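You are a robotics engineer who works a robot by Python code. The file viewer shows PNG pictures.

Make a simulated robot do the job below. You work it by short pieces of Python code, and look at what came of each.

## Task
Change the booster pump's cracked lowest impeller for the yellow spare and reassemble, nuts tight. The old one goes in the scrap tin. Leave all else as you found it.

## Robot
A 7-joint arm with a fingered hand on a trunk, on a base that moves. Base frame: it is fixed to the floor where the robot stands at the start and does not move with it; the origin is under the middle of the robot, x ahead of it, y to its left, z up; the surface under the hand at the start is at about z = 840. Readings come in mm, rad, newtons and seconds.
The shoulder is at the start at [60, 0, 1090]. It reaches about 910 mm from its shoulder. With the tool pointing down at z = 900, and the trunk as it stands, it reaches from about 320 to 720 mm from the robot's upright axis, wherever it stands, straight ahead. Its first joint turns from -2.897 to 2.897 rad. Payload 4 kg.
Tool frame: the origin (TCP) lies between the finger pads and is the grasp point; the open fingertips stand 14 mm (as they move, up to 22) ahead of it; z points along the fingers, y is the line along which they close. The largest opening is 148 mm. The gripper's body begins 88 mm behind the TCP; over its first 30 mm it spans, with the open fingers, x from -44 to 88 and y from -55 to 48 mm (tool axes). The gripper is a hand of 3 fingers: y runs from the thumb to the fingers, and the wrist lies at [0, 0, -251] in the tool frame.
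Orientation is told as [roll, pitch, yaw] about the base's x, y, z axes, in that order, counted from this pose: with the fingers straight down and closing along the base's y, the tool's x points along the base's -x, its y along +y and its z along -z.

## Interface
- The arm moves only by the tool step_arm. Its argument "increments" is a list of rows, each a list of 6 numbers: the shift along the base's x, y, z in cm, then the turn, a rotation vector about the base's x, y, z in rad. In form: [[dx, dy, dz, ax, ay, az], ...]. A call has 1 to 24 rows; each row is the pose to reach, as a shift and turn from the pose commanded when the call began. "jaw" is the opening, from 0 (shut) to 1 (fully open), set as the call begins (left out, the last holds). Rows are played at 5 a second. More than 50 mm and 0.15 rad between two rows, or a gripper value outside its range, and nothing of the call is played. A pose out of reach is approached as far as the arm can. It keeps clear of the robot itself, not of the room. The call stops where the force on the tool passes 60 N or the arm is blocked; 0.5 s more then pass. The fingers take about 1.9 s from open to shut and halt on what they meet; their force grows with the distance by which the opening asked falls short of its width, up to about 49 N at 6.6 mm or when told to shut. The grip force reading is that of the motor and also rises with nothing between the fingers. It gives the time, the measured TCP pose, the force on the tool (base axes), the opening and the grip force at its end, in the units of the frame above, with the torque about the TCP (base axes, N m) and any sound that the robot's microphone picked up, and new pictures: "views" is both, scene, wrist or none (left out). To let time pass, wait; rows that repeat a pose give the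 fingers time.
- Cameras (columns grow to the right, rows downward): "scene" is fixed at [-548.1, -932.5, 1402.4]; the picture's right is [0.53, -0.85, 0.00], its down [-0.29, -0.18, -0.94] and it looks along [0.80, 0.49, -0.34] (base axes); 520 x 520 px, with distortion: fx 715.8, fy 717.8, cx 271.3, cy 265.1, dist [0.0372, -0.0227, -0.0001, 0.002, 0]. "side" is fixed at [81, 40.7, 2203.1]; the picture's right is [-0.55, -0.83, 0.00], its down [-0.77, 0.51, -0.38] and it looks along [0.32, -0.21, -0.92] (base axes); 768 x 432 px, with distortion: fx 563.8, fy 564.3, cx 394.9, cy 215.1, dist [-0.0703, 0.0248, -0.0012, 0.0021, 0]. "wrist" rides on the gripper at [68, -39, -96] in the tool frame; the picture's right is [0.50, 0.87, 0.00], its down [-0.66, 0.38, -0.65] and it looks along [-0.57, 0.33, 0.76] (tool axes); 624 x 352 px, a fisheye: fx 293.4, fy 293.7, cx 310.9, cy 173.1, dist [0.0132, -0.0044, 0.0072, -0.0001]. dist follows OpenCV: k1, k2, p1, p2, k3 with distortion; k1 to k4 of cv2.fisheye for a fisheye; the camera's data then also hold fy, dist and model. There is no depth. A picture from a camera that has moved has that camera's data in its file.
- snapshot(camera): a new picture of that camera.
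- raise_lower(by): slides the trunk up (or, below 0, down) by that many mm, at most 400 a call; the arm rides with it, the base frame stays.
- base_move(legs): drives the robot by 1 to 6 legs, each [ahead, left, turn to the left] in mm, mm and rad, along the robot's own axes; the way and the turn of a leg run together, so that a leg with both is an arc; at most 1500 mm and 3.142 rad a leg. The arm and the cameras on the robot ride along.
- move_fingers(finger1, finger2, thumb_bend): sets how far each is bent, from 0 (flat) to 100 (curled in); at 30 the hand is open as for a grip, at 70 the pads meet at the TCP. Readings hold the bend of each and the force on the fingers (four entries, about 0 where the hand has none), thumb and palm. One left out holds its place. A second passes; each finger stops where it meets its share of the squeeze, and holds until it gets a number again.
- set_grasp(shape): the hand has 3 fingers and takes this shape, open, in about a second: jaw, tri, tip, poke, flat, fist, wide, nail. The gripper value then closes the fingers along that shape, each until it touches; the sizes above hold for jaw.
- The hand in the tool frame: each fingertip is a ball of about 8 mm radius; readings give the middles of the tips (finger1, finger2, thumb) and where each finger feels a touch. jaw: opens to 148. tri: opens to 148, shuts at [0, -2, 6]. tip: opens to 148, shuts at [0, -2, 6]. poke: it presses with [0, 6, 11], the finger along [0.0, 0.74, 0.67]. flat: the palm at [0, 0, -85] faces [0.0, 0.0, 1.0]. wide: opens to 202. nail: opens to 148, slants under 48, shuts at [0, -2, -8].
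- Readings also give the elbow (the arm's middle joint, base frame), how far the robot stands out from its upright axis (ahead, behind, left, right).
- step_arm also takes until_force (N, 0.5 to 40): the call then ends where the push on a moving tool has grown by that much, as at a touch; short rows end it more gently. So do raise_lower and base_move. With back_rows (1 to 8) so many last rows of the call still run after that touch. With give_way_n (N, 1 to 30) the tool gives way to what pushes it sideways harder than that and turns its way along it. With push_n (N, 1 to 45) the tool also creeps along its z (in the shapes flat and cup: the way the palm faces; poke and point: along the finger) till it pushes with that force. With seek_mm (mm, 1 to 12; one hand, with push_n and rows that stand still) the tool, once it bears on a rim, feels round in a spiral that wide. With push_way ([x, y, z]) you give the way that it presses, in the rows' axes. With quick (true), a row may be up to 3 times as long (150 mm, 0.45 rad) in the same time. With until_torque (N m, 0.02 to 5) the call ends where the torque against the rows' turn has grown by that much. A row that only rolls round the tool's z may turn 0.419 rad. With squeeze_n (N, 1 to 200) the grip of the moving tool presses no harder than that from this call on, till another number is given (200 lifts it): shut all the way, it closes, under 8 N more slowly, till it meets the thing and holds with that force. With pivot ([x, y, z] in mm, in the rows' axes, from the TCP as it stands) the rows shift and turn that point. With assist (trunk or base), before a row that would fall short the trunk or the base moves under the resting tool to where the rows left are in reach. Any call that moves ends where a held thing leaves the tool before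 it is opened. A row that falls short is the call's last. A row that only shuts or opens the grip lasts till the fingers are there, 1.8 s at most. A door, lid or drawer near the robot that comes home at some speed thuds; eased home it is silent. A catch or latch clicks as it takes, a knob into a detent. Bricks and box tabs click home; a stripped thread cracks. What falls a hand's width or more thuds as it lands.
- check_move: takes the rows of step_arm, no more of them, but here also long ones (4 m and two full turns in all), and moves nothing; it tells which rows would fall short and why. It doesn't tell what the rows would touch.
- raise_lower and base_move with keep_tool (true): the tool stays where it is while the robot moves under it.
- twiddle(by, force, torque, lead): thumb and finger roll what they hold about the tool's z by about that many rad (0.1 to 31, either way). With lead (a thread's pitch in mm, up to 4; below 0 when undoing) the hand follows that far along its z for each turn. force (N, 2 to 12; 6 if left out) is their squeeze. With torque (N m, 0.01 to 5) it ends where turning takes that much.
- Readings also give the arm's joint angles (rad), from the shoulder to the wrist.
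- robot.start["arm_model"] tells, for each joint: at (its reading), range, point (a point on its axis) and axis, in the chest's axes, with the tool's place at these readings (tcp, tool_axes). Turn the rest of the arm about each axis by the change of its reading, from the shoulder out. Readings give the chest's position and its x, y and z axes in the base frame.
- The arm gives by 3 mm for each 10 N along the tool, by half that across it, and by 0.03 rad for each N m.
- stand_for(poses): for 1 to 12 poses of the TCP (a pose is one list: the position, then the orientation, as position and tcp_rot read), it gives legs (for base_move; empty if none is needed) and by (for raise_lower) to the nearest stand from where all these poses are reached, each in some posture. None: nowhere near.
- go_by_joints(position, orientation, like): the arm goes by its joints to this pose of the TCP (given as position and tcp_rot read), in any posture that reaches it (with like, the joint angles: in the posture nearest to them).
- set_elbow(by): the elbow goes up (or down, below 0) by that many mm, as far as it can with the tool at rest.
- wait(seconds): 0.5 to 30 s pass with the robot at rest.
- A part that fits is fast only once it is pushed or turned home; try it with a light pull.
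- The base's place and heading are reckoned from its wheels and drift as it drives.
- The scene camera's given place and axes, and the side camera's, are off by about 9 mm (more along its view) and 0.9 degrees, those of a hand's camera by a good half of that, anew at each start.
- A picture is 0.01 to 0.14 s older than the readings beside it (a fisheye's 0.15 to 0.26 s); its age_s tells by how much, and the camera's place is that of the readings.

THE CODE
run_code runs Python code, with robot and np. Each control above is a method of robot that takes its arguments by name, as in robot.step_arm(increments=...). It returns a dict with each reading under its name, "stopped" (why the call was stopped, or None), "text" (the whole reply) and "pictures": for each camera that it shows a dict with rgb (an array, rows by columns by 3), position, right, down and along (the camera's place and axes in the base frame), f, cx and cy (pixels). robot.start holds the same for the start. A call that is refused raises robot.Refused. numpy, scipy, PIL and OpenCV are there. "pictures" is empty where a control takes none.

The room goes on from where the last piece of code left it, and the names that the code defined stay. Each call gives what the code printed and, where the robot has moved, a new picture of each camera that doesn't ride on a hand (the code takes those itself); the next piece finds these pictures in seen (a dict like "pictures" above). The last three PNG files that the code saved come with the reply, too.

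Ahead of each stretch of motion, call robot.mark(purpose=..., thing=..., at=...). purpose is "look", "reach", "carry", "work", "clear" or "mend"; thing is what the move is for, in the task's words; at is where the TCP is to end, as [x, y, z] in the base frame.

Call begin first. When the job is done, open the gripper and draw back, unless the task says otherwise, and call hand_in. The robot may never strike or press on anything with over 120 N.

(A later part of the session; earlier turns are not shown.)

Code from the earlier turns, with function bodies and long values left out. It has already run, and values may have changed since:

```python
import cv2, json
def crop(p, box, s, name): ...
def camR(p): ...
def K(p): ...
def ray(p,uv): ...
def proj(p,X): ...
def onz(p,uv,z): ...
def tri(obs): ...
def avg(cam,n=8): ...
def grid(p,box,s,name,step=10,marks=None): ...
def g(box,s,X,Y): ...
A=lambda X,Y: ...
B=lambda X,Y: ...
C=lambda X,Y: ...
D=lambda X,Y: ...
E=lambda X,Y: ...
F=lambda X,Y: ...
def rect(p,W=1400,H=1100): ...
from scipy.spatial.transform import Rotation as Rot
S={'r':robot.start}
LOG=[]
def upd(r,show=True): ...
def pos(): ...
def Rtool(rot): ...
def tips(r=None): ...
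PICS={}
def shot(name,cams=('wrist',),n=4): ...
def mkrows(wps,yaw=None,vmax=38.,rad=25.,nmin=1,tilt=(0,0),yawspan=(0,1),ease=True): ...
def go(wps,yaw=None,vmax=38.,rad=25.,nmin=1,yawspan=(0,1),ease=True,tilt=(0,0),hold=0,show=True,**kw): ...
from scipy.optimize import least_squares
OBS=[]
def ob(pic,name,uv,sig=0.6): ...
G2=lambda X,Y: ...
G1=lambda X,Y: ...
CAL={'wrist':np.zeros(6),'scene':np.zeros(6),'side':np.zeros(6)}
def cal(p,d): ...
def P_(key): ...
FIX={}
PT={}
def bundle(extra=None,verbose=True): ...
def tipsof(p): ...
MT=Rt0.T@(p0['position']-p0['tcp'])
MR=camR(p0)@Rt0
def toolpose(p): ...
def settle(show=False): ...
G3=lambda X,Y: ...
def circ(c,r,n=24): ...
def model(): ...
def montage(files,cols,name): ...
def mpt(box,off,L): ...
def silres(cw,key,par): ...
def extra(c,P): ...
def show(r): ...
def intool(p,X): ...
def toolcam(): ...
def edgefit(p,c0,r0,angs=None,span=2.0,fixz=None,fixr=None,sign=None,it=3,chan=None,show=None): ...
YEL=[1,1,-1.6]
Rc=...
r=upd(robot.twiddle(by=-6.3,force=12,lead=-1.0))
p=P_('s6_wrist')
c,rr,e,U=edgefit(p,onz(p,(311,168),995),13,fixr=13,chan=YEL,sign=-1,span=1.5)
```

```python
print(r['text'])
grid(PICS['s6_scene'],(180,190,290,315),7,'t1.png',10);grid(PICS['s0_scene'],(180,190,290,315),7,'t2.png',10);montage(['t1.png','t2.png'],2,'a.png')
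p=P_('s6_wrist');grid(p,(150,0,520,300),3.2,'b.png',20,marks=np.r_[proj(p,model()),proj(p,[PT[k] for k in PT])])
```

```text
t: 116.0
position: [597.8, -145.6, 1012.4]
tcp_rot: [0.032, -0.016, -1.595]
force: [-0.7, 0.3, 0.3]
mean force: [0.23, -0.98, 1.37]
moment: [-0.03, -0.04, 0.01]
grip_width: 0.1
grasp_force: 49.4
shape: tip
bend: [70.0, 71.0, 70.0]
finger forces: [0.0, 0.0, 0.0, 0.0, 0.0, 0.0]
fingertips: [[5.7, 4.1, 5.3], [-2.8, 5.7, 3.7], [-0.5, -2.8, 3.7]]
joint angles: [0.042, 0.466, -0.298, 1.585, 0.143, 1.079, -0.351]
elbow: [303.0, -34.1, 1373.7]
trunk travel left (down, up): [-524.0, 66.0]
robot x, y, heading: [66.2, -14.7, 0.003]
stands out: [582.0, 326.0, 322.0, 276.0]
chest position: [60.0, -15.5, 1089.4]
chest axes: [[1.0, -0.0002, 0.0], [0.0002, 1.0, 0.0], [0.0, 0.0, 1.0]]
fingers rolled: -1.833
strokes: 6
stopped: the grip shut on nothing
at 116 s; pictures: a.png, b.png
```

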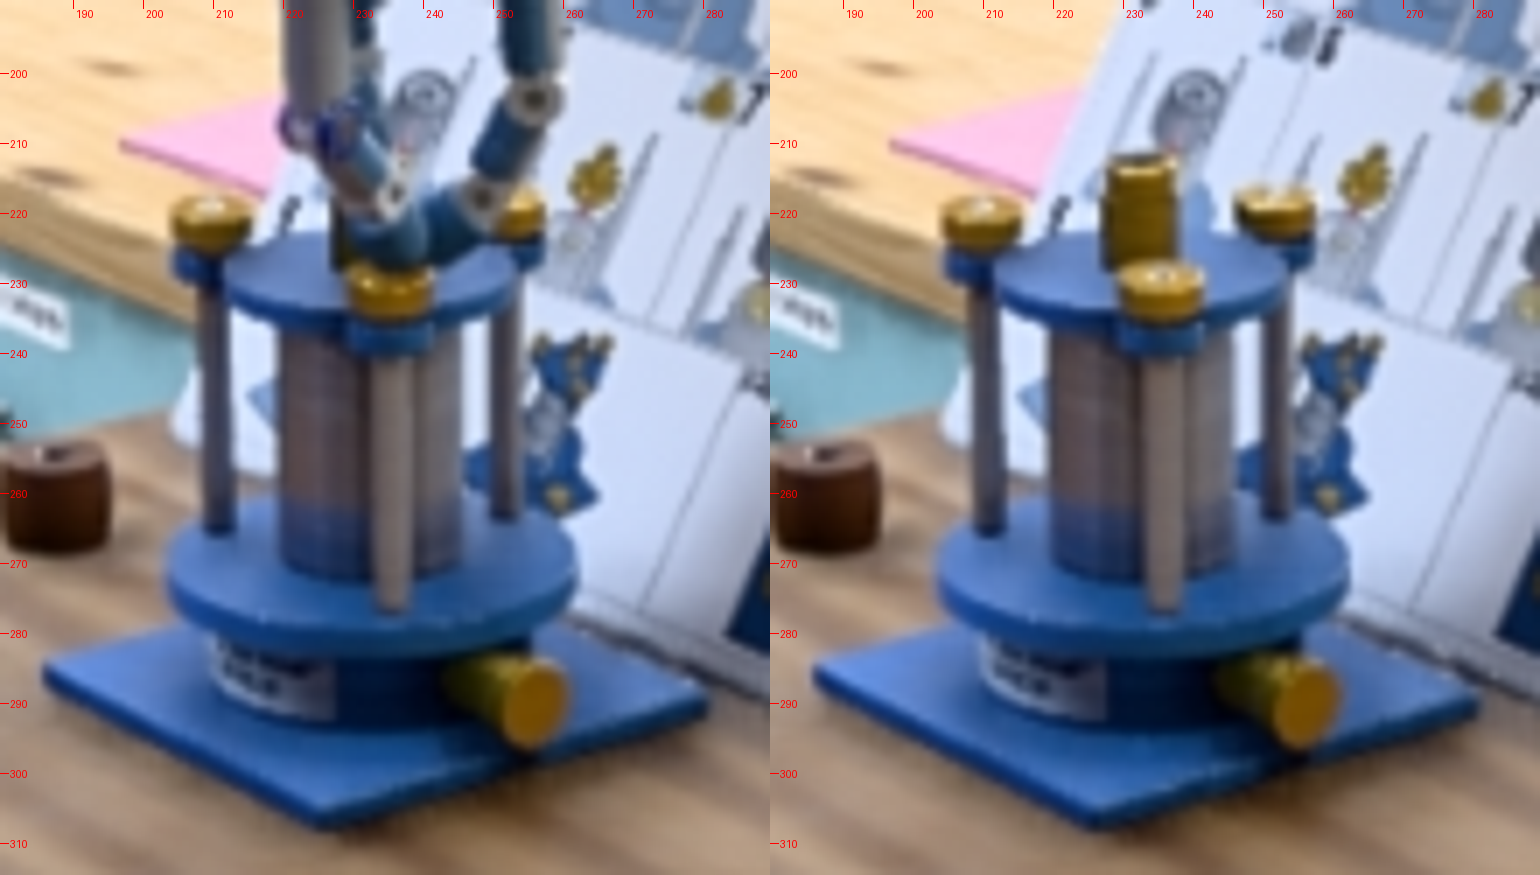

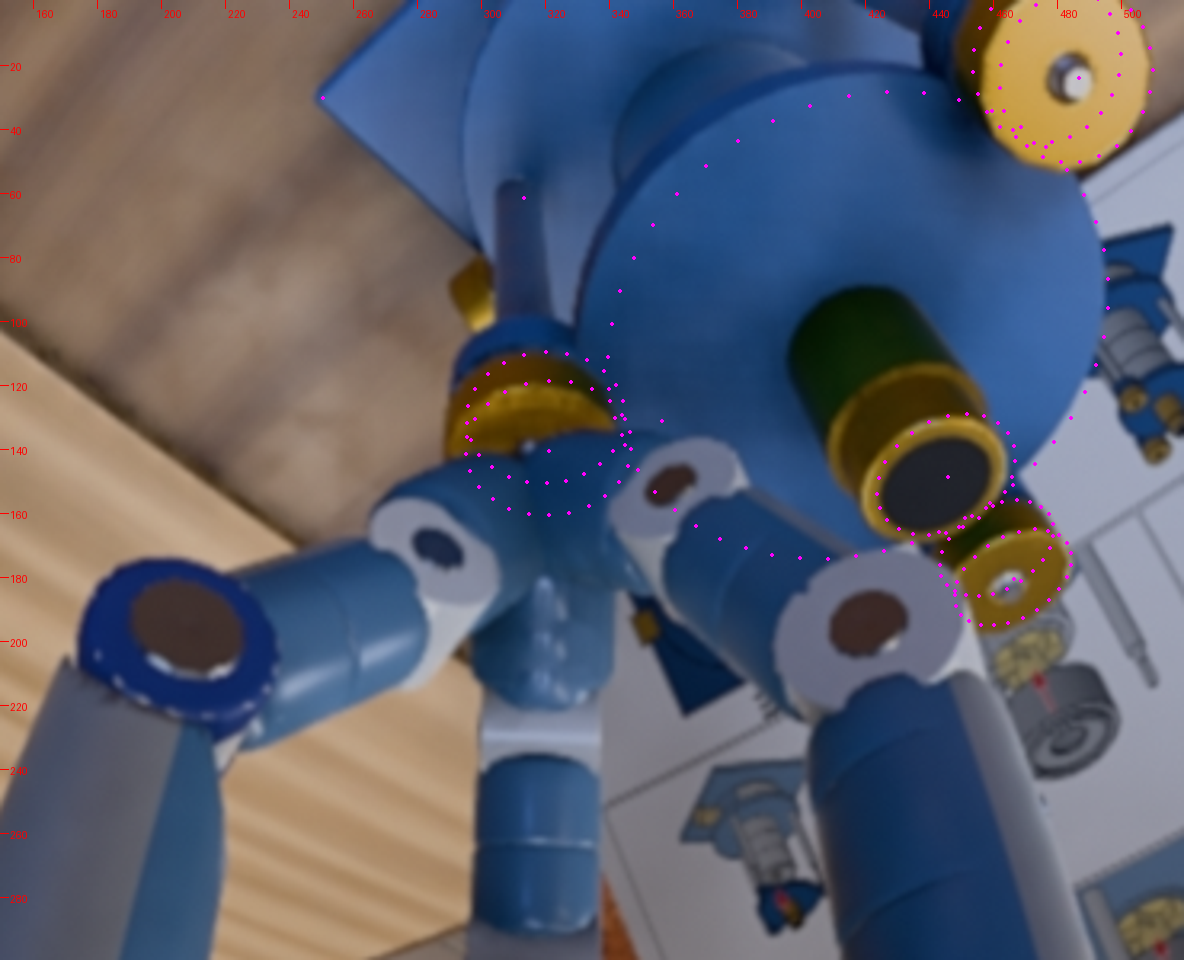

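```python
import time
for k in PICS:
    if k.endswith('wrist'): PICS[k]['tcp'],PICS[k]['rot']=toolpose(PICS[k])
def circ_center_px(key,name,r,z=None,angs=None,chan=YEL,sign=-1,span=2.5,c0=None):
    p=P_(key);c,rr,e,U=edgefit(p,PT[name] if c0 is None else c0,r,angs=angs,fixz=PT[name][2] if z is None else z,chan=chan,sign=sign,span=span);return proj(p,c),rr,e,U
G6=lambda X,Y:g((150,0),3.2,X,Y)
ob('s4_wrist','nutF',(311.1,166.9),.4)
ob('s4_wrist','port',g((200,60),4.5,948,806),.7)
mk=[]
for name,r0,key,uv in (('nutL',13,'s6_wrist',G6(1068,78)),('port',10,'s6_wrist',G6(935,483)),('nutB',13,'s6_wrist',G6(1008,585))):
    ob(key,name,uv,.6)
ob('s6_wrist','c3',G6(316,97),1.)
def bundle(extra=None,verbose=True,pn=(.8,.003)):
    names=sorted({o[1] for o in OBS}-set(FIX))
    wk=sorted({o[0] for o in OBS if o[0].endswith('wrist')})
    X0=[PT[n] if n in PT else tri([(P_(o[0]),o[2]) for o in OBS if o[1]==n])[0] for n in names]
    x0=np.r_[CAL['wrist'],CAL['scene'],CAL['side'],np.ravel(X0),np.zeros(6*len(wk))]
    def unpack(x):
        c={'wrist':x[:6],'scene':x[6:12],'side':x[12:18]}
        P=dict(zip(names,x[18:18+3*len(names)].reshape(-1,3)));P.update(FIX)
        e=dict(zip(wk,x[18+3*len(names):].reshape(-1,6)));return c,P,e
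    def f(x):
        c,P,e=unpack(x);res=[];cams={}
        for pic,n,uv,s in OBS:
            if pic not in cams: cams[pic]=cal(PICS[pic],c[pic.split('_')[-1]]+e.get(pic,0))
            res+=list((proj(cams[pic],P[n])-uv)/s)
        res+=list(c['wrist']/np.r_[[3.5]*3,[.006]*3])+list(c['scene']/np.r_[6,6,10,[.011]*3])+list(c['side']/np.r_[6,6,10,[.011]*3])
        for k in wk: res+=list(e[k]/(np.r_[[2.]*3,[.003]*3] if k.startswith('s0') else np.r_[[pn[0]]*3,[pn[1]]*3]))
        if extra: res+=extra(c,P)
        return np.array(res)
    r=least_squares(f,x0,x_scale='jac')
    c,P,e=unpack(r.x);CAL.update(c);PT.update(P);ERR.update(e)
    cov=np.linalg.inv(r.jac.T@r.jac);sdv=np.sqrt(np.diag(cov))
    if verbose:
        print('chi2',2*r.cost,len(r.fun)-len(x0))
        for i,k in enumerate(c):print(k,np.round(c[k][:3],1),np.round(np.degrees(c[k][3:]),2),'sd',np.round(sdv[6*i:6*i+3],1))
        for i,n in enumerate(names):print(n,np.round(P[n],1),np.round(sdv[18+3*i:21+3*i],1))
        for i,o in enumerate(OBS):
            if np.abs(r.fun[2*i:2*i+2]).max()>2.2: print('  out',o[0],o[1],np.round(r.fun[2*i:2*i+2]*o[3],1))
ERR={}
bundle(extra)
for k in ERR: print(k,*[np.round(x,3) for x in toolpose(cal(PICS[k],ERR[k]))],np.round(PICS[k]['tcp'],1))
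```

```text
chi2 10325.60963842631 136
wrist [-13.5  -9.6  -2.4] [ 1.66 -5.08 -2.44] sd [0.5 1.  1.4]
scene [-4.2  1.6 22.9] [-0.93  0.6  -3.35] sd [4.8 5.2 7.9]
side [  8.1 -16.6  21.5] [ 1.33  0.03 -1.2 ] sd [5.2 5.1 7.7]
brown [681.6  74.2 909. ] [2.  1.6 2.5]
c1 [585.   -1.  869.9] [1.3 1.3 2.2]
c2 [ 531.8 -134.2  869.6] [1.2 1.  2.2]
c3 [ 625.8 -176.   869.3] [1.2 0.9 2.2]
nutB [ 664.8 -118.3 1017.9] [1.2 0.6 1.6]
nutF [ 582.3 -135.1 1015.4] [0.8 0.5 1.6]
nutL [ 609.7  -59.  1018.5] [1.  0.7 1.6]
port [ 620.5 -104.2 1032.6] [0.9 0.5 1.6]
rodF [ 580.7 -133.3  914.2] [1.2 1.  2.6]
rodL [607.7 -55.4 920.6] [1.3 1.1 2.7]
spare [ 364.1 -290.7  891.6] [2.3 1.8 2.7]
  out s0_scene nutL [2.1 0.5]
  out s0_side nutL [ 2.2 -1.8]
  out s0_wrist nutL [-2.5 -0.5]
  out s0_wrist nutF [1.3 1.9]
  out s0_scene nutB [-0.9 -1.9]
  out s0_wrist nutB [0.4 2.3]
  out s0_scene c1 [3.1 2.8]
  out s0_side c1 [-3.8 -1.5]
  out s0_wrist c1 [-4.5  0.1]
  out s0_side c2 [-4.1  0.2]
  out s0_scene c3 [-11.6   3.8]
  out s0_side c3 [ 2.5 13.2]
  out s0_wrist c3 [  8.8 -14.2]
  out s0_scene rodL [ 3.1 -0.2]
  out s0_side rodL [ 1.5 -2.9]
  out s0_wrist rodL [-4.8 -0.9]
  out s0_side brown [-0.3  1.2]
  out s2_wrist nutF [2.2 2.1]
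  out s2_wrist nutL [-3.3 -0.2]
  out s2_wrist nutB [1.  3.1]
  out s2_wrist c1 [-5.8  1.6]
  out s2_wrist c3 [  1.6 -28.5]
  out s1_wrist nutF [0.9 1.7]
  out s1_wrist nutL [-2.5 -0.8]
  out s1_wrist nutB [0.5 2.9]
  out s1_wrist c1 [-6.   0.3]
  out s1_wrist c3 [  9.8 -15.8]
  out s3_wrist nutF [-1.4  0.7]
  out s3_wrist nutL [-2.2 -0.3]
  out s3_wrist nutB [2.  2.3]
  out s3_wrist port [2.6 0.4]
  out s3_wrist c3 [-14.  -40.3]
  out s4_wrist port [ 2.3 -0.1]
  out s6_wrist nutL [ 5.4 -6.9]
  out s6_wrist port [-4.7  1.4]
  out s6_wrist nutB [-10.2  -4.6]
  out s6_wrist c3 [45.3 49.8]
s0_wrist [ 389.969 -193.142 1162.57 ] [-0.006 -0.001 -0.009] [ 384.7 -187.6 1162. ]
s1_wrist [ 448.501 -204.296 1160.77 ] [-0.007  0.005 -0.012] [ 447.7 -202.8 1161.3]
s2_wrist [ 552.124 -158.374 1094.125] [-0.014  0.028 -0.461] [ 555.5 -159.1 1095.2]
s3_wrist [ 596.616 -135.738 1043.417] [-0.014  0.004 -0.861] [ 600.3 -135.8 1040. ]
s4_wrist [ 601.114 -137.306 1002.633] [ 0.005 -0.008 -0.843] [ 600.1 -141.6  999.6]
s6_wrist [ 605.479 -151.598 1009.996] [ 0.097 -0.049 -1.575] [ 596.7 -145.2 1012.7]
at 116 s; pictures: none, as the robot has not moved
```

```python
OBS[-1]=('s6_wrist','c2',OBS[-1][2],1.)
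bundle(extra)
for k in ERR: print(k,*[np.round(x,3) for x in toolpose(cal(PICS[k],ERR[k]))],np.round(PICS[k]['tcp'],1))
```

```text
chi2 62.435458373174 136
wrist [-0.8 -3.4  0.7] [-0.3  -0.25 -0.1 ] sd [0.5 1.2 1.8]
scene [-2.9 -4.3 -7.9] [-0.22 -0.17  0.3 ] sd [4.8 5.2 7.9]
side [-0.2  1.7 11.3] [-0.06 -0.28  0.35] sd [5.2 5.1 7.7]
brown [706.2  71.4 871.3] [2.1 1.7 3. ]
c1 [590.9 -12.  849.4] [1.4 1.3 2.5]
c2 [ 543.6 -151.3  849.3] [1.1 0.9 2.5]
c3 [ 684.  -199.4  849.4] [1.5 1.1 2.5]
nutB [ 686.2 -123.2  995.7] [1.2 0.7 2. ]
nutF [ 598.  -140.2  995.7] [0.9 0.6 2. ]
nutL [627.4 -55.1 995.8] [1.  0.8 2.1]
port [ 637.2 -106.2 1015.6] [1.  0.6 2. ]
rodF [ 597.6 -140.4  891.7] [1.3 1.  2.9]
rodL [627.  -54.9 891. ] [1.4 1.2 3. ]
spare [ 381.3 -308.2  871.8] [2.4 1.9 2.9]
s0_wrist [ 385.811 -188.027 1162.155] [-0.    -0.001 -0.002] [ 384.7 -187.6 1162. ]
s1_wrist [ 447.256 -202.519 1161.376] [-0.     0.001 -0.   ] [ 447.7 -202.8 1161.3]
s2_wrist [ 555.35  -158.949 1094.569] [-0.003  0.007 -0.451] [ 555.5 -159.1 1095.2]
s3_wrist [ 600.398 -136.41  1041.267] [-0.002 -0.008 -0.855] [ 600.3 -135.8 1040. ]
s4_wrist [ 599.877 -141.12   998.788] [ 0.001 -0.006 -0.851] [ 600.1 -141.6  999.6]
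s6_wrist [ 597.307 -145.274 1012.756] [ 0.031 -0.015 -1.598] [ 596.7 -145.2 1012.7]
at 116 s; pictures: none, as the robot has not moved
```

```python
S['c']=np.array([597.3,-145.3,1012.6]);S['crot']=np.array([0.031,-0.0155,-1.597])
def play(poses,show_=True,**kw):
    """poses: list of (x,y,z,yaw[,roll,pitch]) absolute; relative to the tracked commanded pose"""
    c=S['c'].copy();Rc=Rot.from_euler('xyz',S['crot']);rows=[]
    for q in poses:
        e=[q[4] if len(q)>4 else 0,q[5] if len(q)>4 else 0,q[3]]
        rows.append([*map(float,(np.array(q[:3])-c)/10),*map(float,(Rot.from_euler('xyz',e)*Rc.inv()).as_rotvec())])
    r=robot.step_arm(increments=rows,**kw);upd(r,show_)
    LOG.append((poses,kw,r['position'],r['tcp_rot'],r['stopped']))
    if r['stopped'] is None and not any(k in kw for k in ('push_n','give_way_n','seek_mm')):
        S['c']=np.array(poses[-1][:3],float);S['crot']=np.array(e,float)
    else:
        S['c']=np.array(r['position'],float);S['crot']=np.array(r['tcp_rot'],float)
    return r
def path(wps,yaw=None,vmax=38.,rad=25.,nmin=1,yawspan=(0,1),ease=True,tilt=(0,0)):
    P=[S['c'].copy()]+[np.array(w,float) for w in wps];pl=[P[0]]
    for i in range(1,len(P)-1):
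        a,b,c=P[i-1],P[i],P[i+1];la,lc=np.linalg.norm(a-b),np.linalg.norm(c-b);ri=rad[i-1] if np.ndim(rad) else rad
        q0=b+(a-b)/max(la,1e-6)*min(ri,la*(.5 if i>1 else .95)); q1=b+(c-b)/max(lc,1e-6)*min(ri,lc*(.5 if i<len(P)-2 else .95))
        for t in np.linspace(0,1,9): pl.append((1-t)**2*q0+2*t*(1-t)*b+t*t*q1)
    pl.append(P[-1]);pl=np.array(pl);s=np.r_[0,np.cumsum(np.linalg.norm(np.diff(pl,axis=0),axis=1))];L=s[-1]
    e0=S['crot'].copy();e1=np.array([tilt[0],tilt[1],e0[2] if yaw is None else yaw])
    for n in range(max(nmin,1),25):
        if ease and n>2: v=np.minimum(1,np.minimum(np.arange(1,n+1),np.arange(n,0,-1))/2.5);u=np.cumsum(v)/v.sum()
        else: u=np.arange(1,n+1)/n
        w=np.clip((u-yawspan[0])/(yawspan[1]-yawspan[0]),0,1)
        if np.max(np.diff(np.r_[0,u]))*L<=vmax and np.max(np.diff(np.r_[0,w]))*np.linalg.norm(e1-e0)<=0.14: break
    X=np.c_[[np.interp(u*L,s,pl[:,k]) for k in range(3)]].T
    return [(*x,*(e0+(e1-e0)*wi)[[2,0,1]]) for x,wi in zip(X,w)]
def go(wps,yaw=None,vmax=38.,rad=25.,nmin=1,yawspan=(0,1),ease=True,tilt=(0,0),hold=0,show_=True,**kw):
    q=path(wps,yaw,vmax,rad,nmin,yawspan,ease,tilt);return play(q+[q[-1]]*hold,show_,**kw)
def cpic(key_or_p):
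    """picture with the camera placed by the commanded pose and the calibration"""
    p=dict(PICS[key_or_p] if isinstance(key_or_p,str) else key_or_p)
    Rt=Rtool(p['crot']);p['position']=p['c']+Rt@MT;p['right'],p['down'],p['along']=MR@Rt.T
    return cal(p,CAL['wrist'])
def shot(name,cams=('wrist',),n=4):
    out={}
    for c in cams:
        p=avg(c,n);p['c']=S['c'].copy();p['crot']=S['crot'].copy()
        p['tcp'],p['rot']=toolpose(p) if c=='wrist' else (pos(),np.array(S['r']['tcp_rot']))
        p['tips']=np.array(S['r']['fingertips']);PICS[name+'_'+c]=p;out[c]=p
    return out[cams[0]] if len(cams)==1 else [out[c] for c in cams]
robot.mark(purpose='mend',thing='near nut: grip anew',at=[599.4,-141.3,997.6])
N=np.array([599.4,-141.3])
r=play([(598.5,-143,1012.6,-1.49,.015,-.008),(*N,1012,-1.40),(*N,1010,-1.38),(*N,1006,-1.38),(*N,1002,-1.38),(*N,999,-1.38),(*N,997.8,-1.38)],jaw=0.235,until_force=4);show(r)
w,a=shot('s7',('wrist','scene'))
p=cpic('s7_wrist');c,rr,e,U=edgefit(p,[*N,994.5],13,fixr=13,chan=YEL,sign=-1,span=2);print(np.round(c,1),e,np.round(w['tcp'],1),np.round(w['rot'],3))
grid(p,(230,90,450,260),5,'a.png',10,marks=U)
```

```text
t 117.8 pos [600.0, -141.4, 998.1] rot [0.001, -0.004, -1.372] F [0.1, -0.2, 0.5] M [-0.03, 0.02, 0.01] w 34.2 gf 0.1 stop None
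{'fingertips': [[21.5, 13.0, 6.0], [-22.3, 13.5, 6.4], [0.6, -25.5, 5.7]], 'bend': [61.0, 61.0, 61.0], 'finger forces': [0.0, 0.0, 0.0, 0.0, 0.1, 0.0]}
["joints allow a turn about the tool's z of: [4.189, -3.316]"]
[ 598.  -141.   993.3] 0.09789799286604328 [ 600.4 -142.3  998. ] [ 0.    -0.003 -1.373]
at 118 s; pictures: scene, side, a.png
```

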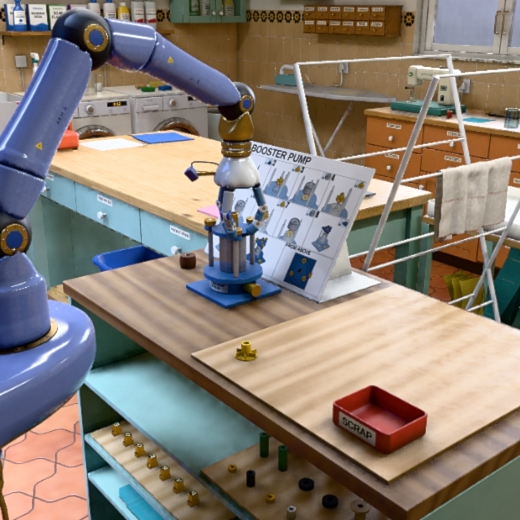

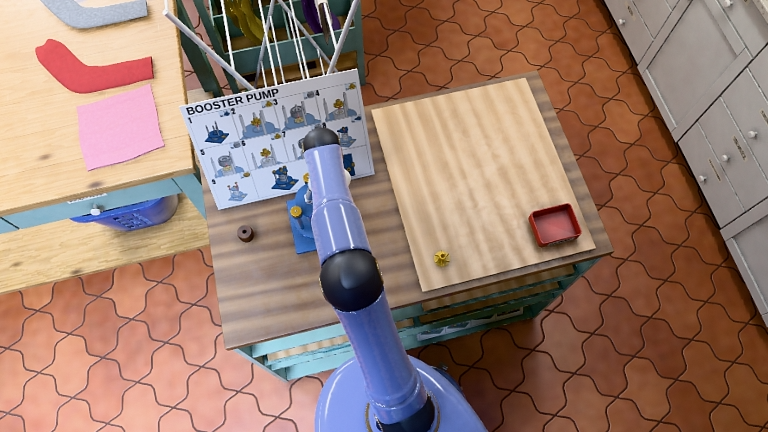

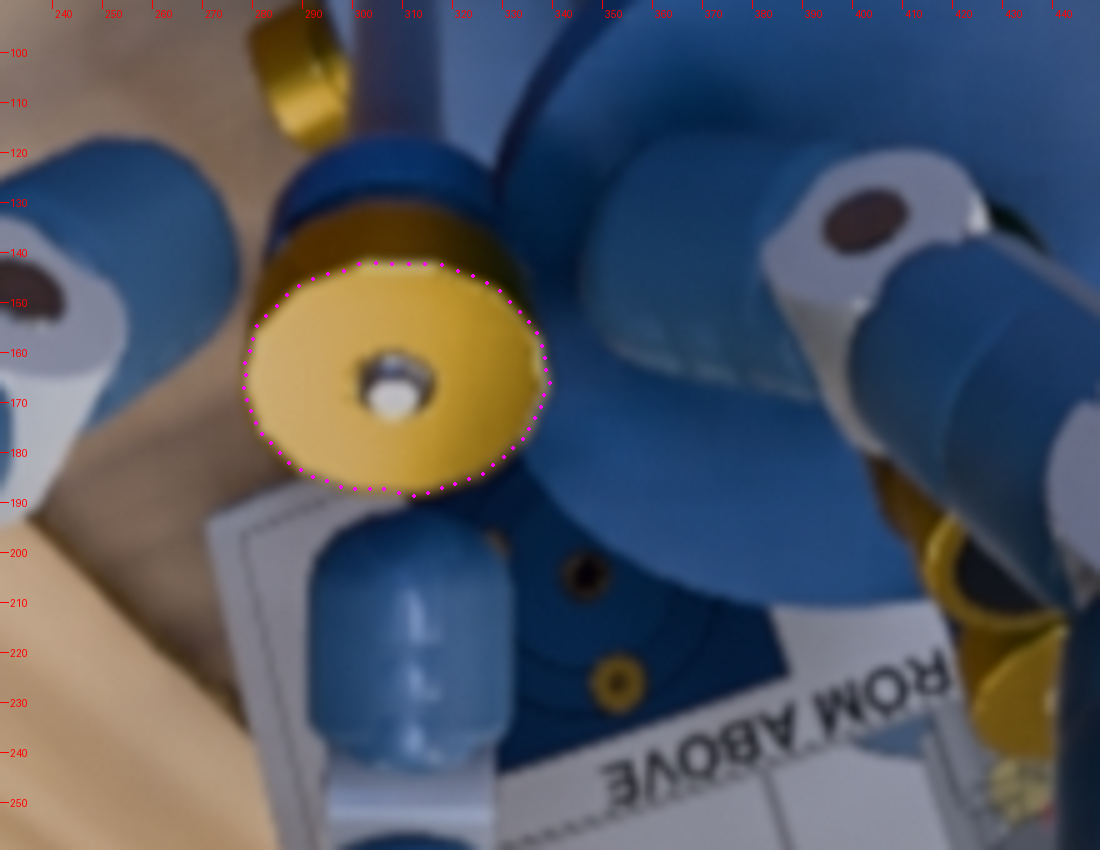

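```python
robot.mark(purpose='work',thing='near nut: unscrew',at=[598,-141,1005])
N=np.array([598.0,-141.0])
r=play([(*N,997.0,-1.38)]*4,jaw=0,squeeze_n=30);show(r)
w=shot('s8')
def nutfit(key,c0,r=13,angs=None):
    p=cpic(key);c,rr,e,U=edgefit(p,c0,r,fixr=r,chan=YEL,sign=-1,span=2,angs=angs);return c,e,U
def phase(key,c):
    p=cpic(key);c_,rr,e,U=edgefit(p,c,13,angs=np.arange(0,360,2),fixr=13,chan=YEL,sign=-1,span=1.2,it=2)
    X=onz(p,U,c_[2])-c_;a=np.arctan2(X[:,1],X[:,0]);rr=np.clip(np.hypot(X[:,0],X[:,1])-13,-.5,.5)
    return {n:(round(float(abs(z)),3),round(float(np.degrees(np.angle(z))/n),1)) for n in (10,12,14,16,18) for z in [np.mean(rr*np.exp(1j*n*a))*2]}
c,e,U=nutfit('s8_wrist',[*N,993.3]);print(np.round(c,1),e,phase('s8_wrist',c),phase('s7_wrist',c))
PICS['s5_wrist']['c']=np.array([598.0,-141,996.6]);PICS['s5_wrist']['crot']=np.array([0,0,-0.843]);print(phase('s5_wrist',c))
grid(w,(230,90,450,260),5,'a.png',10,marks=U)
```

```text
t 119.1 pos [598.4, -142.0, 997.8] rot [-0.001, -0.002, -1.372] F [-0.9, -1.8, -0.9] M [0.02, 0.03, 0.08] w 20.7 gf 21.2 stop None
{'fingertips': [[16.4, 9.3, 5.0], [-12.9, 7.1, 5.1], [0.3, -17.8, 6.1]], 'bend': [65.0, 67.0, 64.0], 'finger forces': [19.1, 16.6, 0.1, 0.0, 18.1, 0.0]}
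['mean force: [-0.04, -0.33, 0.53]', 'touch: [[11.7, 7.4, 6.1], [-7.9, 5.7, 4.4], [0.6, -13.4, 6.2]]', "joints allow a turn about the tool's z of: [4.189, -3.316]"]
[ 597.5 -140.4  993.4] 0.14993609985970924 {10: (0.044, 1.2), 12: (0.036, 2.0), 14: (0.06, -11.2), 16: (0.055, -6.9), 18: (0.022, 8.7)} {10: (0.019, -9.9), 12: (0.038, -14.7), 14: (0.078, -11.7), 16: (0.01, 6.1), 18: (0.023, 7.6)}
{10: (0.06, 9.9), 12: (0.026, 0.9), 14: (0.07, 6.4), 16: (0.015, 4.7), 18: (0.016, 7.7)}
at 119 s; pictures: scene, side, a.png
```

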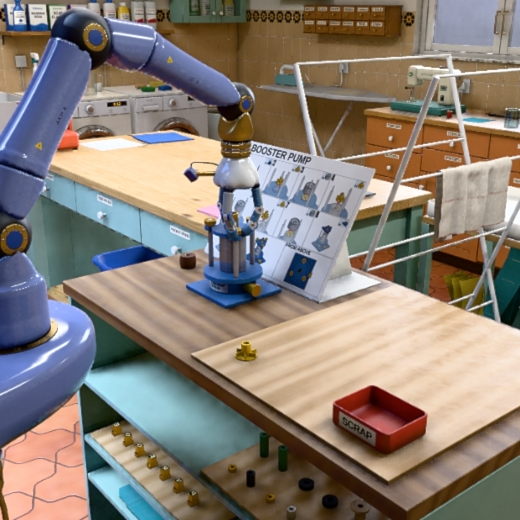

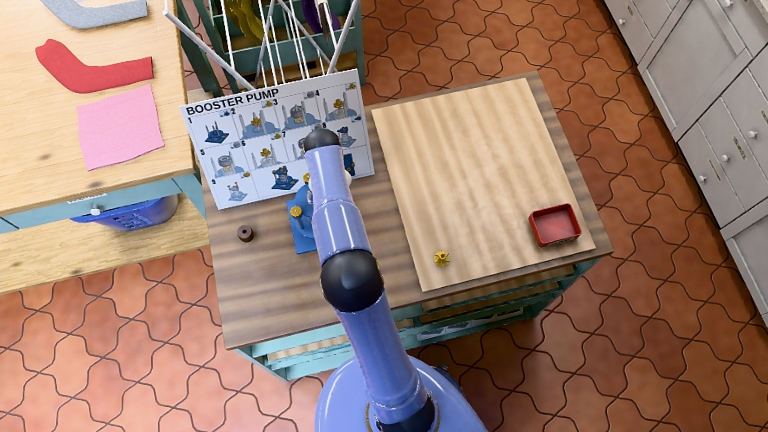

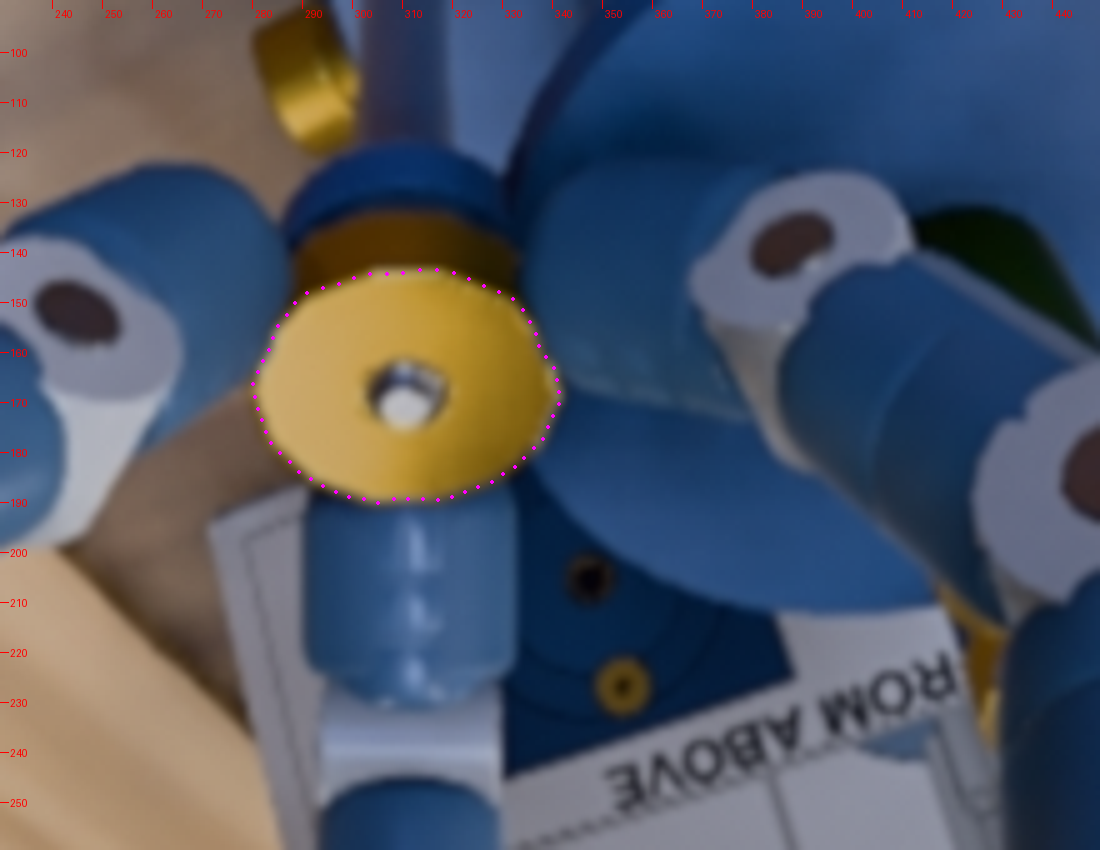

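```python
def gripcenter(r=None):
    t=np.array((r or S['r'])['fingertips'])[:,:2]
    A=np.c_[2*t,np.ones(3)];x=np.linalg.solve(A,(t**2).sum(1));return x[:2],np.sqrt(x[2]+x[:2]@x[:2])
def Rz2(a): return np.array([[np.cos(a),-np.sin(a)],[np.sin(a),np.cos(a)]])
def t2b(v,yaw): return Rz2(yaw)@(np.array(v[:2])*[-1,1])
off,rad_=gripcenter();print(off,rad_)
NF=S['c'][:2]+t2b(off,-1.38);print(NF)
ys=np.linspace(-1.38,-0.36,9)[1:]
r=play([(*(NF-t2b(off,y)),997.0+(y+1.38)/6.28*1.5,y) for y in ys],until_torque=0.9);show(r)
w=shot('s9')
c,e,U=nutfit('s9_wrist',[*NF,995],r=12.8);print(np.round(c,1),e,phase('s9_wrist',c))
grid(w,(200,90,450,270),4.5,'a.png',10,marks=U)
```

```text
[ 2.42030095 -0.72718986] 17.203968209710897
[ 596.82701819 -138.76152386]
t 121.2 pos [599.5, -139.8, 997.3] rot [-0.002, 0.001, -0.348] F [1.9, -2.2, -0.2] M [-0.02, 0.02, -0.05] w 20.8 gf 30.0 stop None
{'fingertips': [[15.0, 8.8, 4.9], [-12.7, 6.0, 5.7], [0.1, -17.2, 4.9]], 'bend': [65.0, 67.0, 64.0], 'finger forces': [30.1, 25.8, 0.0, 0.0, 27.6, 0.0]}
['touch: [[12.5, 7.0, 5.3], [-7.7, 5.0, 4.7], [1.0, -13.7, 4.6]]', "joints allow a turn about the tool's z of: [5.236, -2.269]"]
[ 597.9 -138.5  995.6] 0.19719594602588053 {10: (0.125, 6.8), 12: (0.045, -1.9), 14: (0.047, -8.1), 16: (0.011, 4.2), 18: (0.046, -9.4)}
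at 121 s; pictures: scene, side, a.png
```

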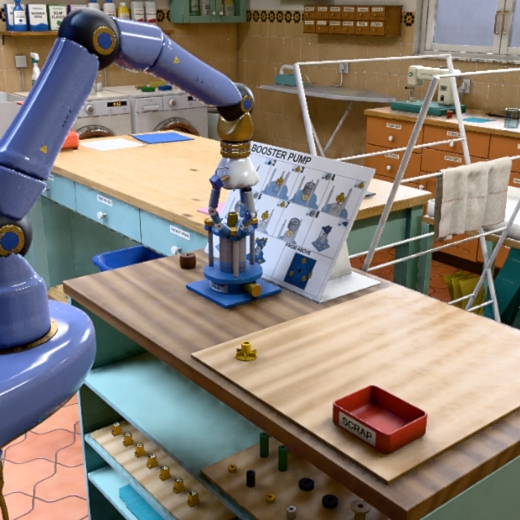

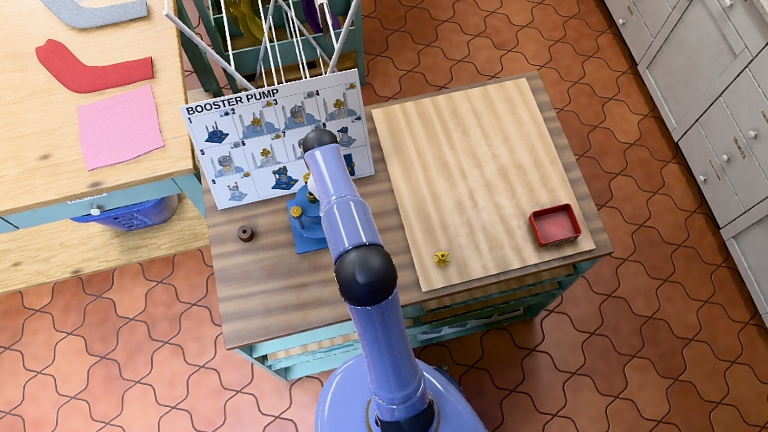

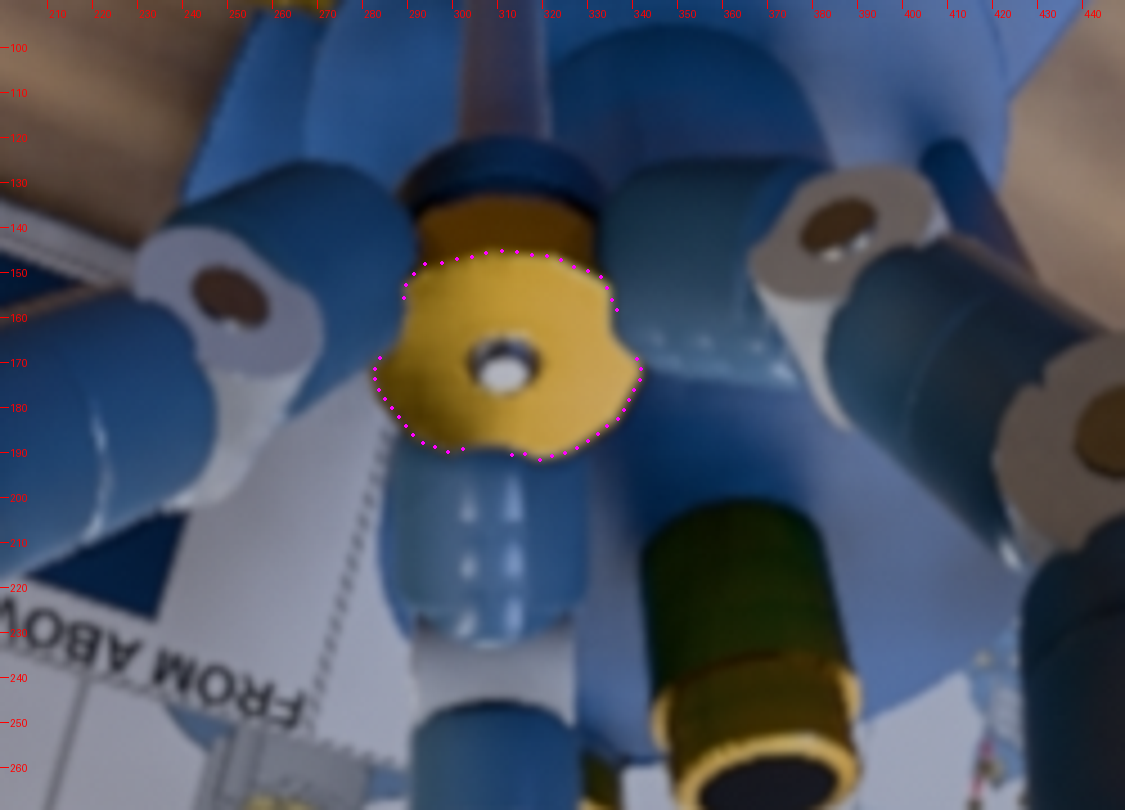

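```python
NF=np.array([596.7,-138.9])
def roll(y0,y1,n=None):
    n=n or int(np.ceil(abs(y1-y0)/0.415));return list(np.linspace(y0,y1,n+1)[1:])
def stroke(N,z,ya,yb,sq=10,op=0.225,verbose=False,**kw):
    y=S['crot'][2]
    r1=play([(*N,z,y)]+[(*N,z,a) for a in roll(y,ya)],False,jaw=op)
    if r1['stopped']: print('back',r1['stopped'],r1['force']);return r1
    r=play([(*N,z,ya)]*2+[(*N,z,a) for a in roll(ya,yb)],False,jaw=0,squeeze_n=sq,**kw)
    if verbose: print(r1['t'],r1['force'],r1['finger forces'],'|',r['t'],r['force'],r['moment'],r['grip_width'],r['finger forces'],np.round(gripcenter(r)[0],1),r['stopped'])
    return r
for i in range(2):
    r=stroke(NF,997.5+.2*i,-1.42,-0.28,verbose=True)
    if r['stopped']: break
show(r)
w=shot('s10')
c,e,U=nutfit('s10_wrist',[*NF,996],r=12.8);print(np.round(c,1),e,phase('s10_wrist',c))
grid(w,(200,90,450,270),4.5,'a.png',10)
```

```text
122.5 [-0.6, -1.3, 1.2] [1.0, 0.1, 0.1, 0.1, 0.0, 0.1] | 124.4 [-5.2, -1.5, 0.0] [-0.06, 0.02, -0.04] 19.2 [8.5, 9.1, 0.1, 0.0, 11.5, 0.1] [-1.   0.3] None
126.9 [-0.5, -0.4, -0.5] [0.0, 0.0, 0.1, 0.1, 0.1, 0.1] | 128.8 [-3.7, -0.5, -0.2] [-0.01, 0.04, -0.03] 20.7 [8.2, 7.7, 0.0, 0.1, 11.1, 0.1] [-1.  -0.5] None
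{'fingertips': [[14.2, 8.7, 5.4], [-16.3, 8.5, 5.1], [0.0, -18.2, 5.8]], 'bend': [66.0, 65.0, 64.0], 'finger forces': [8.2, 7.7, 0.0, 0.1, 11.1, 0.1]}
['touch: [[10.2, 5.0, 4.5], [-12.4, 4.8, 4.7], [-0.1, -12.9, 6.1]]', "joints allow a turn about the tool's z of: [5.236, -2.269]"]
[ 599.2 -139.1  995.1] 0.14011733621302902 {10: (0.047, 10.1), 12: (0.082, 12.7), 14: (0.074, -10.9), 16: (0.032, 9.5), 18: (0.041, 5.4)}
at 129 s; pictures: scene, side, a.png
```

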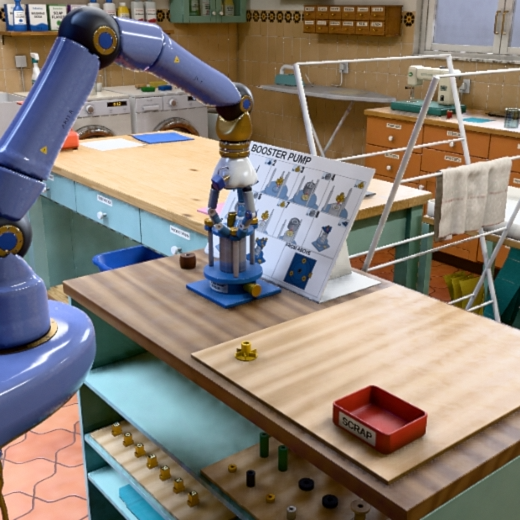

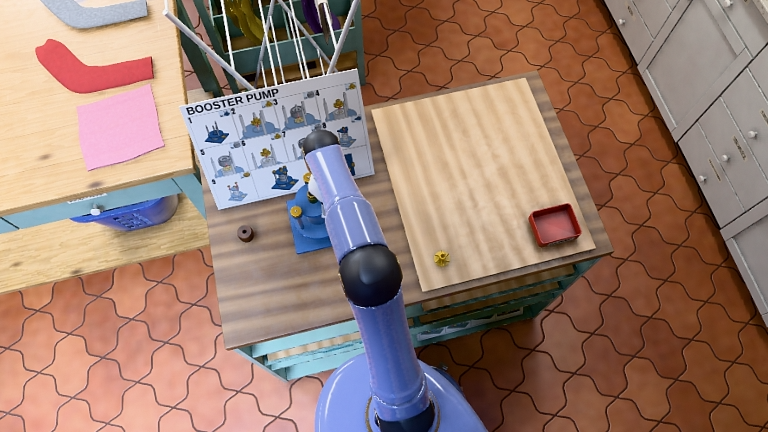

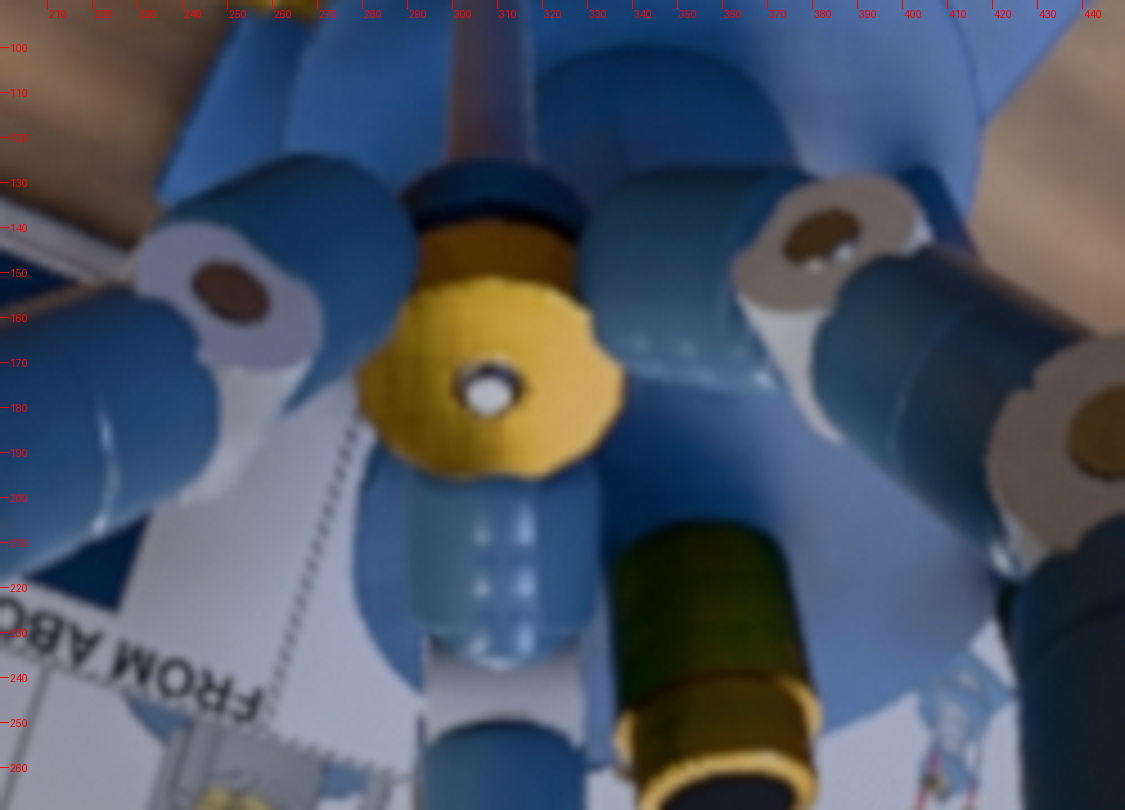

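```python
def rodtip(key,c):
    p=cpic(key);u0=proj(p,np.array(c)+[0,0,1.5]);img=p['rgb'].astype(float)
    x0,y0=int(u0[0]),int(u0[1]);sub=img[y0-11:y0+12,x0-11:x0+12]
    b=sub[...,2];big=cv2.resize(b,None,fx=8,fy=8,interpolation=cv2.INTER_CUBIC)
    thr=0.78*np.percentile(big,97);m=(big>thr).astype(np.uint8);m=cv2.morphologyEx(m,cv2.MORPH_OPEN,cv2.getStructuringElement(cv2.MORPH_ELLIPSE,(25,25)))
    n,l,st,ce=cv2.connectedComponentsWithStats(m)
    if n<2: return None
    k=1+st[1:,4].argmax();return np.array([x0-11+(ce[k][0]+.5)/8-.5,y0-11+(ce[k][1]+.5)/8-.5])
def protr(key,c0):
    c,e,U=nutfit(key,c0,r=12.8);p=cpic(key);u=rodtip(key,c)
    if u is None: return c,None,None
    hs=np.linspace(-8,8,321);d=np.linalg.norm(proj(p,c+np.outer(hs,[0,0,1]))-u,axis=1)
    return np.round(c,1),round(hs[d.argmin()],2),u
for k in ('s5','s7','s8','s9','s10'): print(k,protr(k+'_wrist',[597.5,-139.8,995]))
fs=[]
for k in ('s5','s7','s9','s10'):
    grid(PICS[k+'_wrist'],(275,115,345,200),6,k+'.png',10);fs.append(k+'.png')
montage(fs,4,'a.png')
```

```text
s5 (array([ 595.8, -140. ,  995.5]), np.float64(2.2), array([311.26039562, 172.68674242]))
s7 (array([ 597.2, -140.1,  994.8]), np.float64(1.85), array([308.24928255, 169.26998606]))
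s8 (array([ 596.7, -139.5,  994.8]), np.float64(1.8), array([310.46970472, 171.04120079]))
s9 (array([ 597.9, -138.5,  995.7]), np.float64(1.65), array([311.60918412, 172.81926265]))
s10 (array([ 599.2, -139.1,  995.2]), np.float64(1.15), array([308.21550571, 177.38643864]))
at 129 s; pictures: a.png
```

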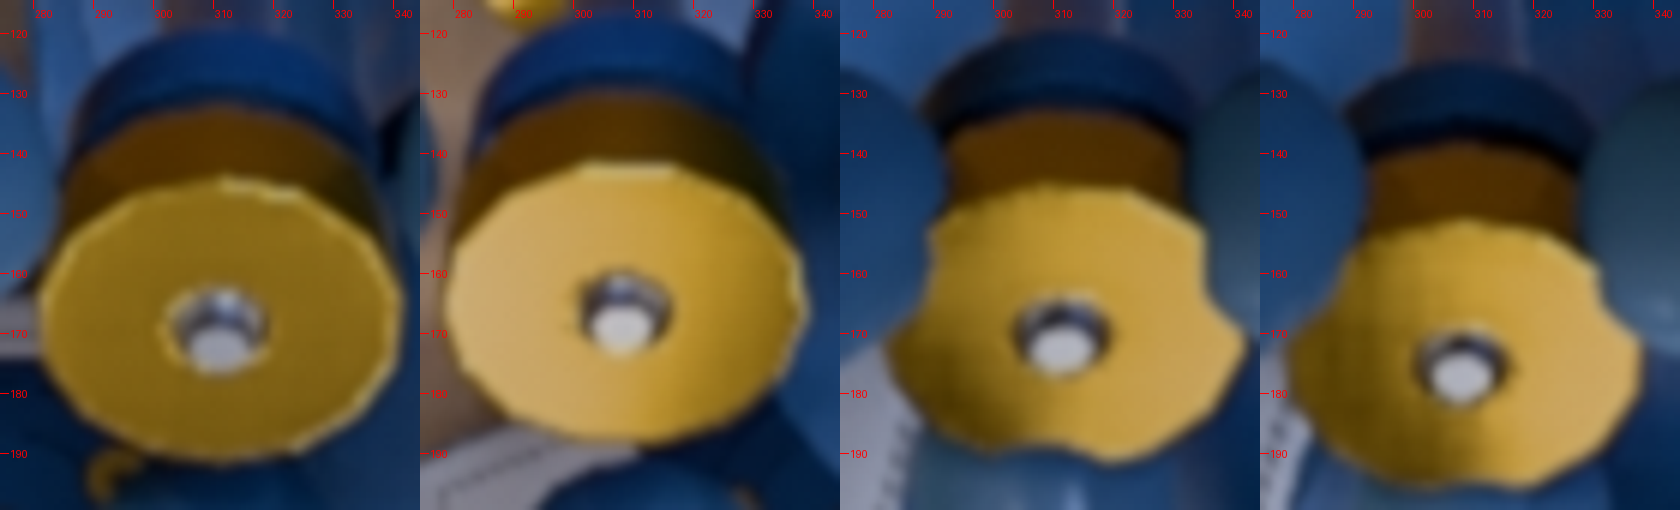

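```python
NF=np.array([596.7,-139.7]);turned={'F':5.1}
def zfor(a): return 996.4+a/6.283*1.25
for i in range(11):
    r=stroke(NF,max(997.5,zfor(turned['F']+.5)),-1.43,-0.27,verbose=True);turned['F']+=1.16
    if r['stopped']: break
    if i%2==0:
        w=shot('u%d'%i,n=2);print('   turns',round(turned['F']/6.283,2),protr('u%d_wrist'%i,[*(NF+[1.5,.3]),S['c'][2]-2.2]))
fs=[]
for k in ('u2','u4','u8','u10'):
    grid(PICS[k+'_wrist'],(275,115,345,200),6,k+'.png',10);fs.append(k+'.png')
montage(fs,4,'a.png')
```

```text
130.9 [-0.6, 0.9, 1.1] [0.9, 0.0, 0.0, 0.0, 0.0, 0.0] | 132.8 [-4.1, 2.6, -0.3] [0.04, 0.05, -0.04] 24.8 [9.8, 7.3, 0.0, 0.1, 7.5, 0.0] [-1.6 -0. ] None
   turns 1.0 (array([ 599.3, -139. ,  996.2]), np.float64(0.9), array([310.23640483, 179.28096677]))
135.1 [-0.5, -0.8, 0.6] [0.8, 0.0, 0.1, 0.1, 0.0, 0.0] | 137.2 [0.7, 0.6, 0.0] [0.0, 0.01, -0.03] 21.0 [7.9, 8.8, 0.0, 0.0, 8.9, 0.0] [ 0.3 -0.7] None
139.2 [-0.5, 0.1, 0.6] [0.9, 0.1, 0.1, 0.0, 0.1, 0.0] | 141.1 [0.1, -3.0, -0.5] [-0.01, 0.03, -0.01] 21.3 [8.1, 7.9, 0.1, 0.0, 10.4, 0.0] [-0.1 -0.3] None
   turns 1.37 (array([ 598.5, -138.3,  996.1]), np.float64(0.65), array([312.13558487, 176.9944846 ]))
143.2 [0.1, 0.9, -0.1] [0.1, 0.1, 0.0, 0.0, 0.0, 0.0] | 145.2 [-1.4, 1.5, 1.0] [0.02, 0.0, -0.02] 22.9 [8.5, 8.5, 0.0, 0.0, 7.6, 0.1] [-0.6 -0.1] None
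147.3 [0.0, -0.1, -0.5] [0.0, 0.0, 0.1, 0.0, 0.0, 0.1] | 149.3 [-1.8, -4.5, -1.1] [-0.04, 0.01, -0.04] 19.9 [8.5, 8.4, 0.0, 0.0, 10.7, 0.0] [-0.7  0.7] None
   turns 1.73 (array([ 598.4, -138.7,  997.1]), np.float64(0.55), array([311.5129559 , 177.27384164]))
151.4 [-0.2, -0.2, -0.3] [0.4, 0.1, 0.0, 0.0, 0.0, 0.1] | 154.1 [-0.2, -0.5, 0.6] [0.01, 0.02, -0.02] 21.9 [8.0, 9.1, 0.0, 0.1, 8.2, 0.1] [-0.6  0.5] None
156.2 [-0.5, 0.3, -0.8] [0.0, 0.0, 0.0, 0.0, 0.1, 0.0] | 158.3 [-1.6, 1.4, 1.0] [-0.03, 0.01, -0.05] 21.9 [9.6, 7.8, 0.1, 0.1, 8.3, 0.0] [ 0.3 -0.7] None
   turns 2.1 (array([ 598.4, -139.6,  995.8]), np.float64(0.0), array([309.01313065, 173.35198607]))
160.4 [-0.1, 0.0, 0.2] [0.1, 0.0, 0.0, 0.0, 0.0, 0.0] | 162.7 [-1.1, -0.4, -0.2] [-0.02, -0.01, 0.0] 20.5 [8.5, 9.7, 0.1, 0.1, 9.4, 0.0] [-0.7 -0.1] None
164.7 [-0.1, -0.7, 0.4] [0.0, 0.0, 0.0, 0.0, 0.0, 0.1] | 166.8 [0.3, -2.0, -0.8] [0.0, 0.0, -0.04] 19.9 [7.9, 7.9, 0.1, 0.0, 10.2, 0.1] [-0.5  0.2] None
   turns 2.47 (array([ 598.5, -139.3,  996.7]), np.float64(-0.2), array([309.87537509, 174.09949362]))
168.8 [0.6, -0.4, 0.4] [0.1, 0.1, 0.0, 0.0, 0.1, 0.0] | 170.7 [-0.8, -0.8, 0.8] [-0.04, -0.01, -0.04] 18.5 [8.8, 9.4, 0.0, 0.1, 10.5, 0.0] [-0.7  0.3] None
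172.9 [0.1, 0.0, -0.6] [0.0, 0.0, 0.1, 0.1, 0.1, 0.0] | 175.8 [-0.2, 0.0, -0.4] [0.01, 0.0, -0.01] 20.6 [6.0, 6.5, 0.0, 0.0, 7.0, 0.1] [-0.  -0.2] None
   turns 2.84 (array([ 598.3, -139.4,  997.4]), np.float64(-0.7), array([309.82105081, 173.31773922]))
at 176 s; pictures: scene, side, a.png
```

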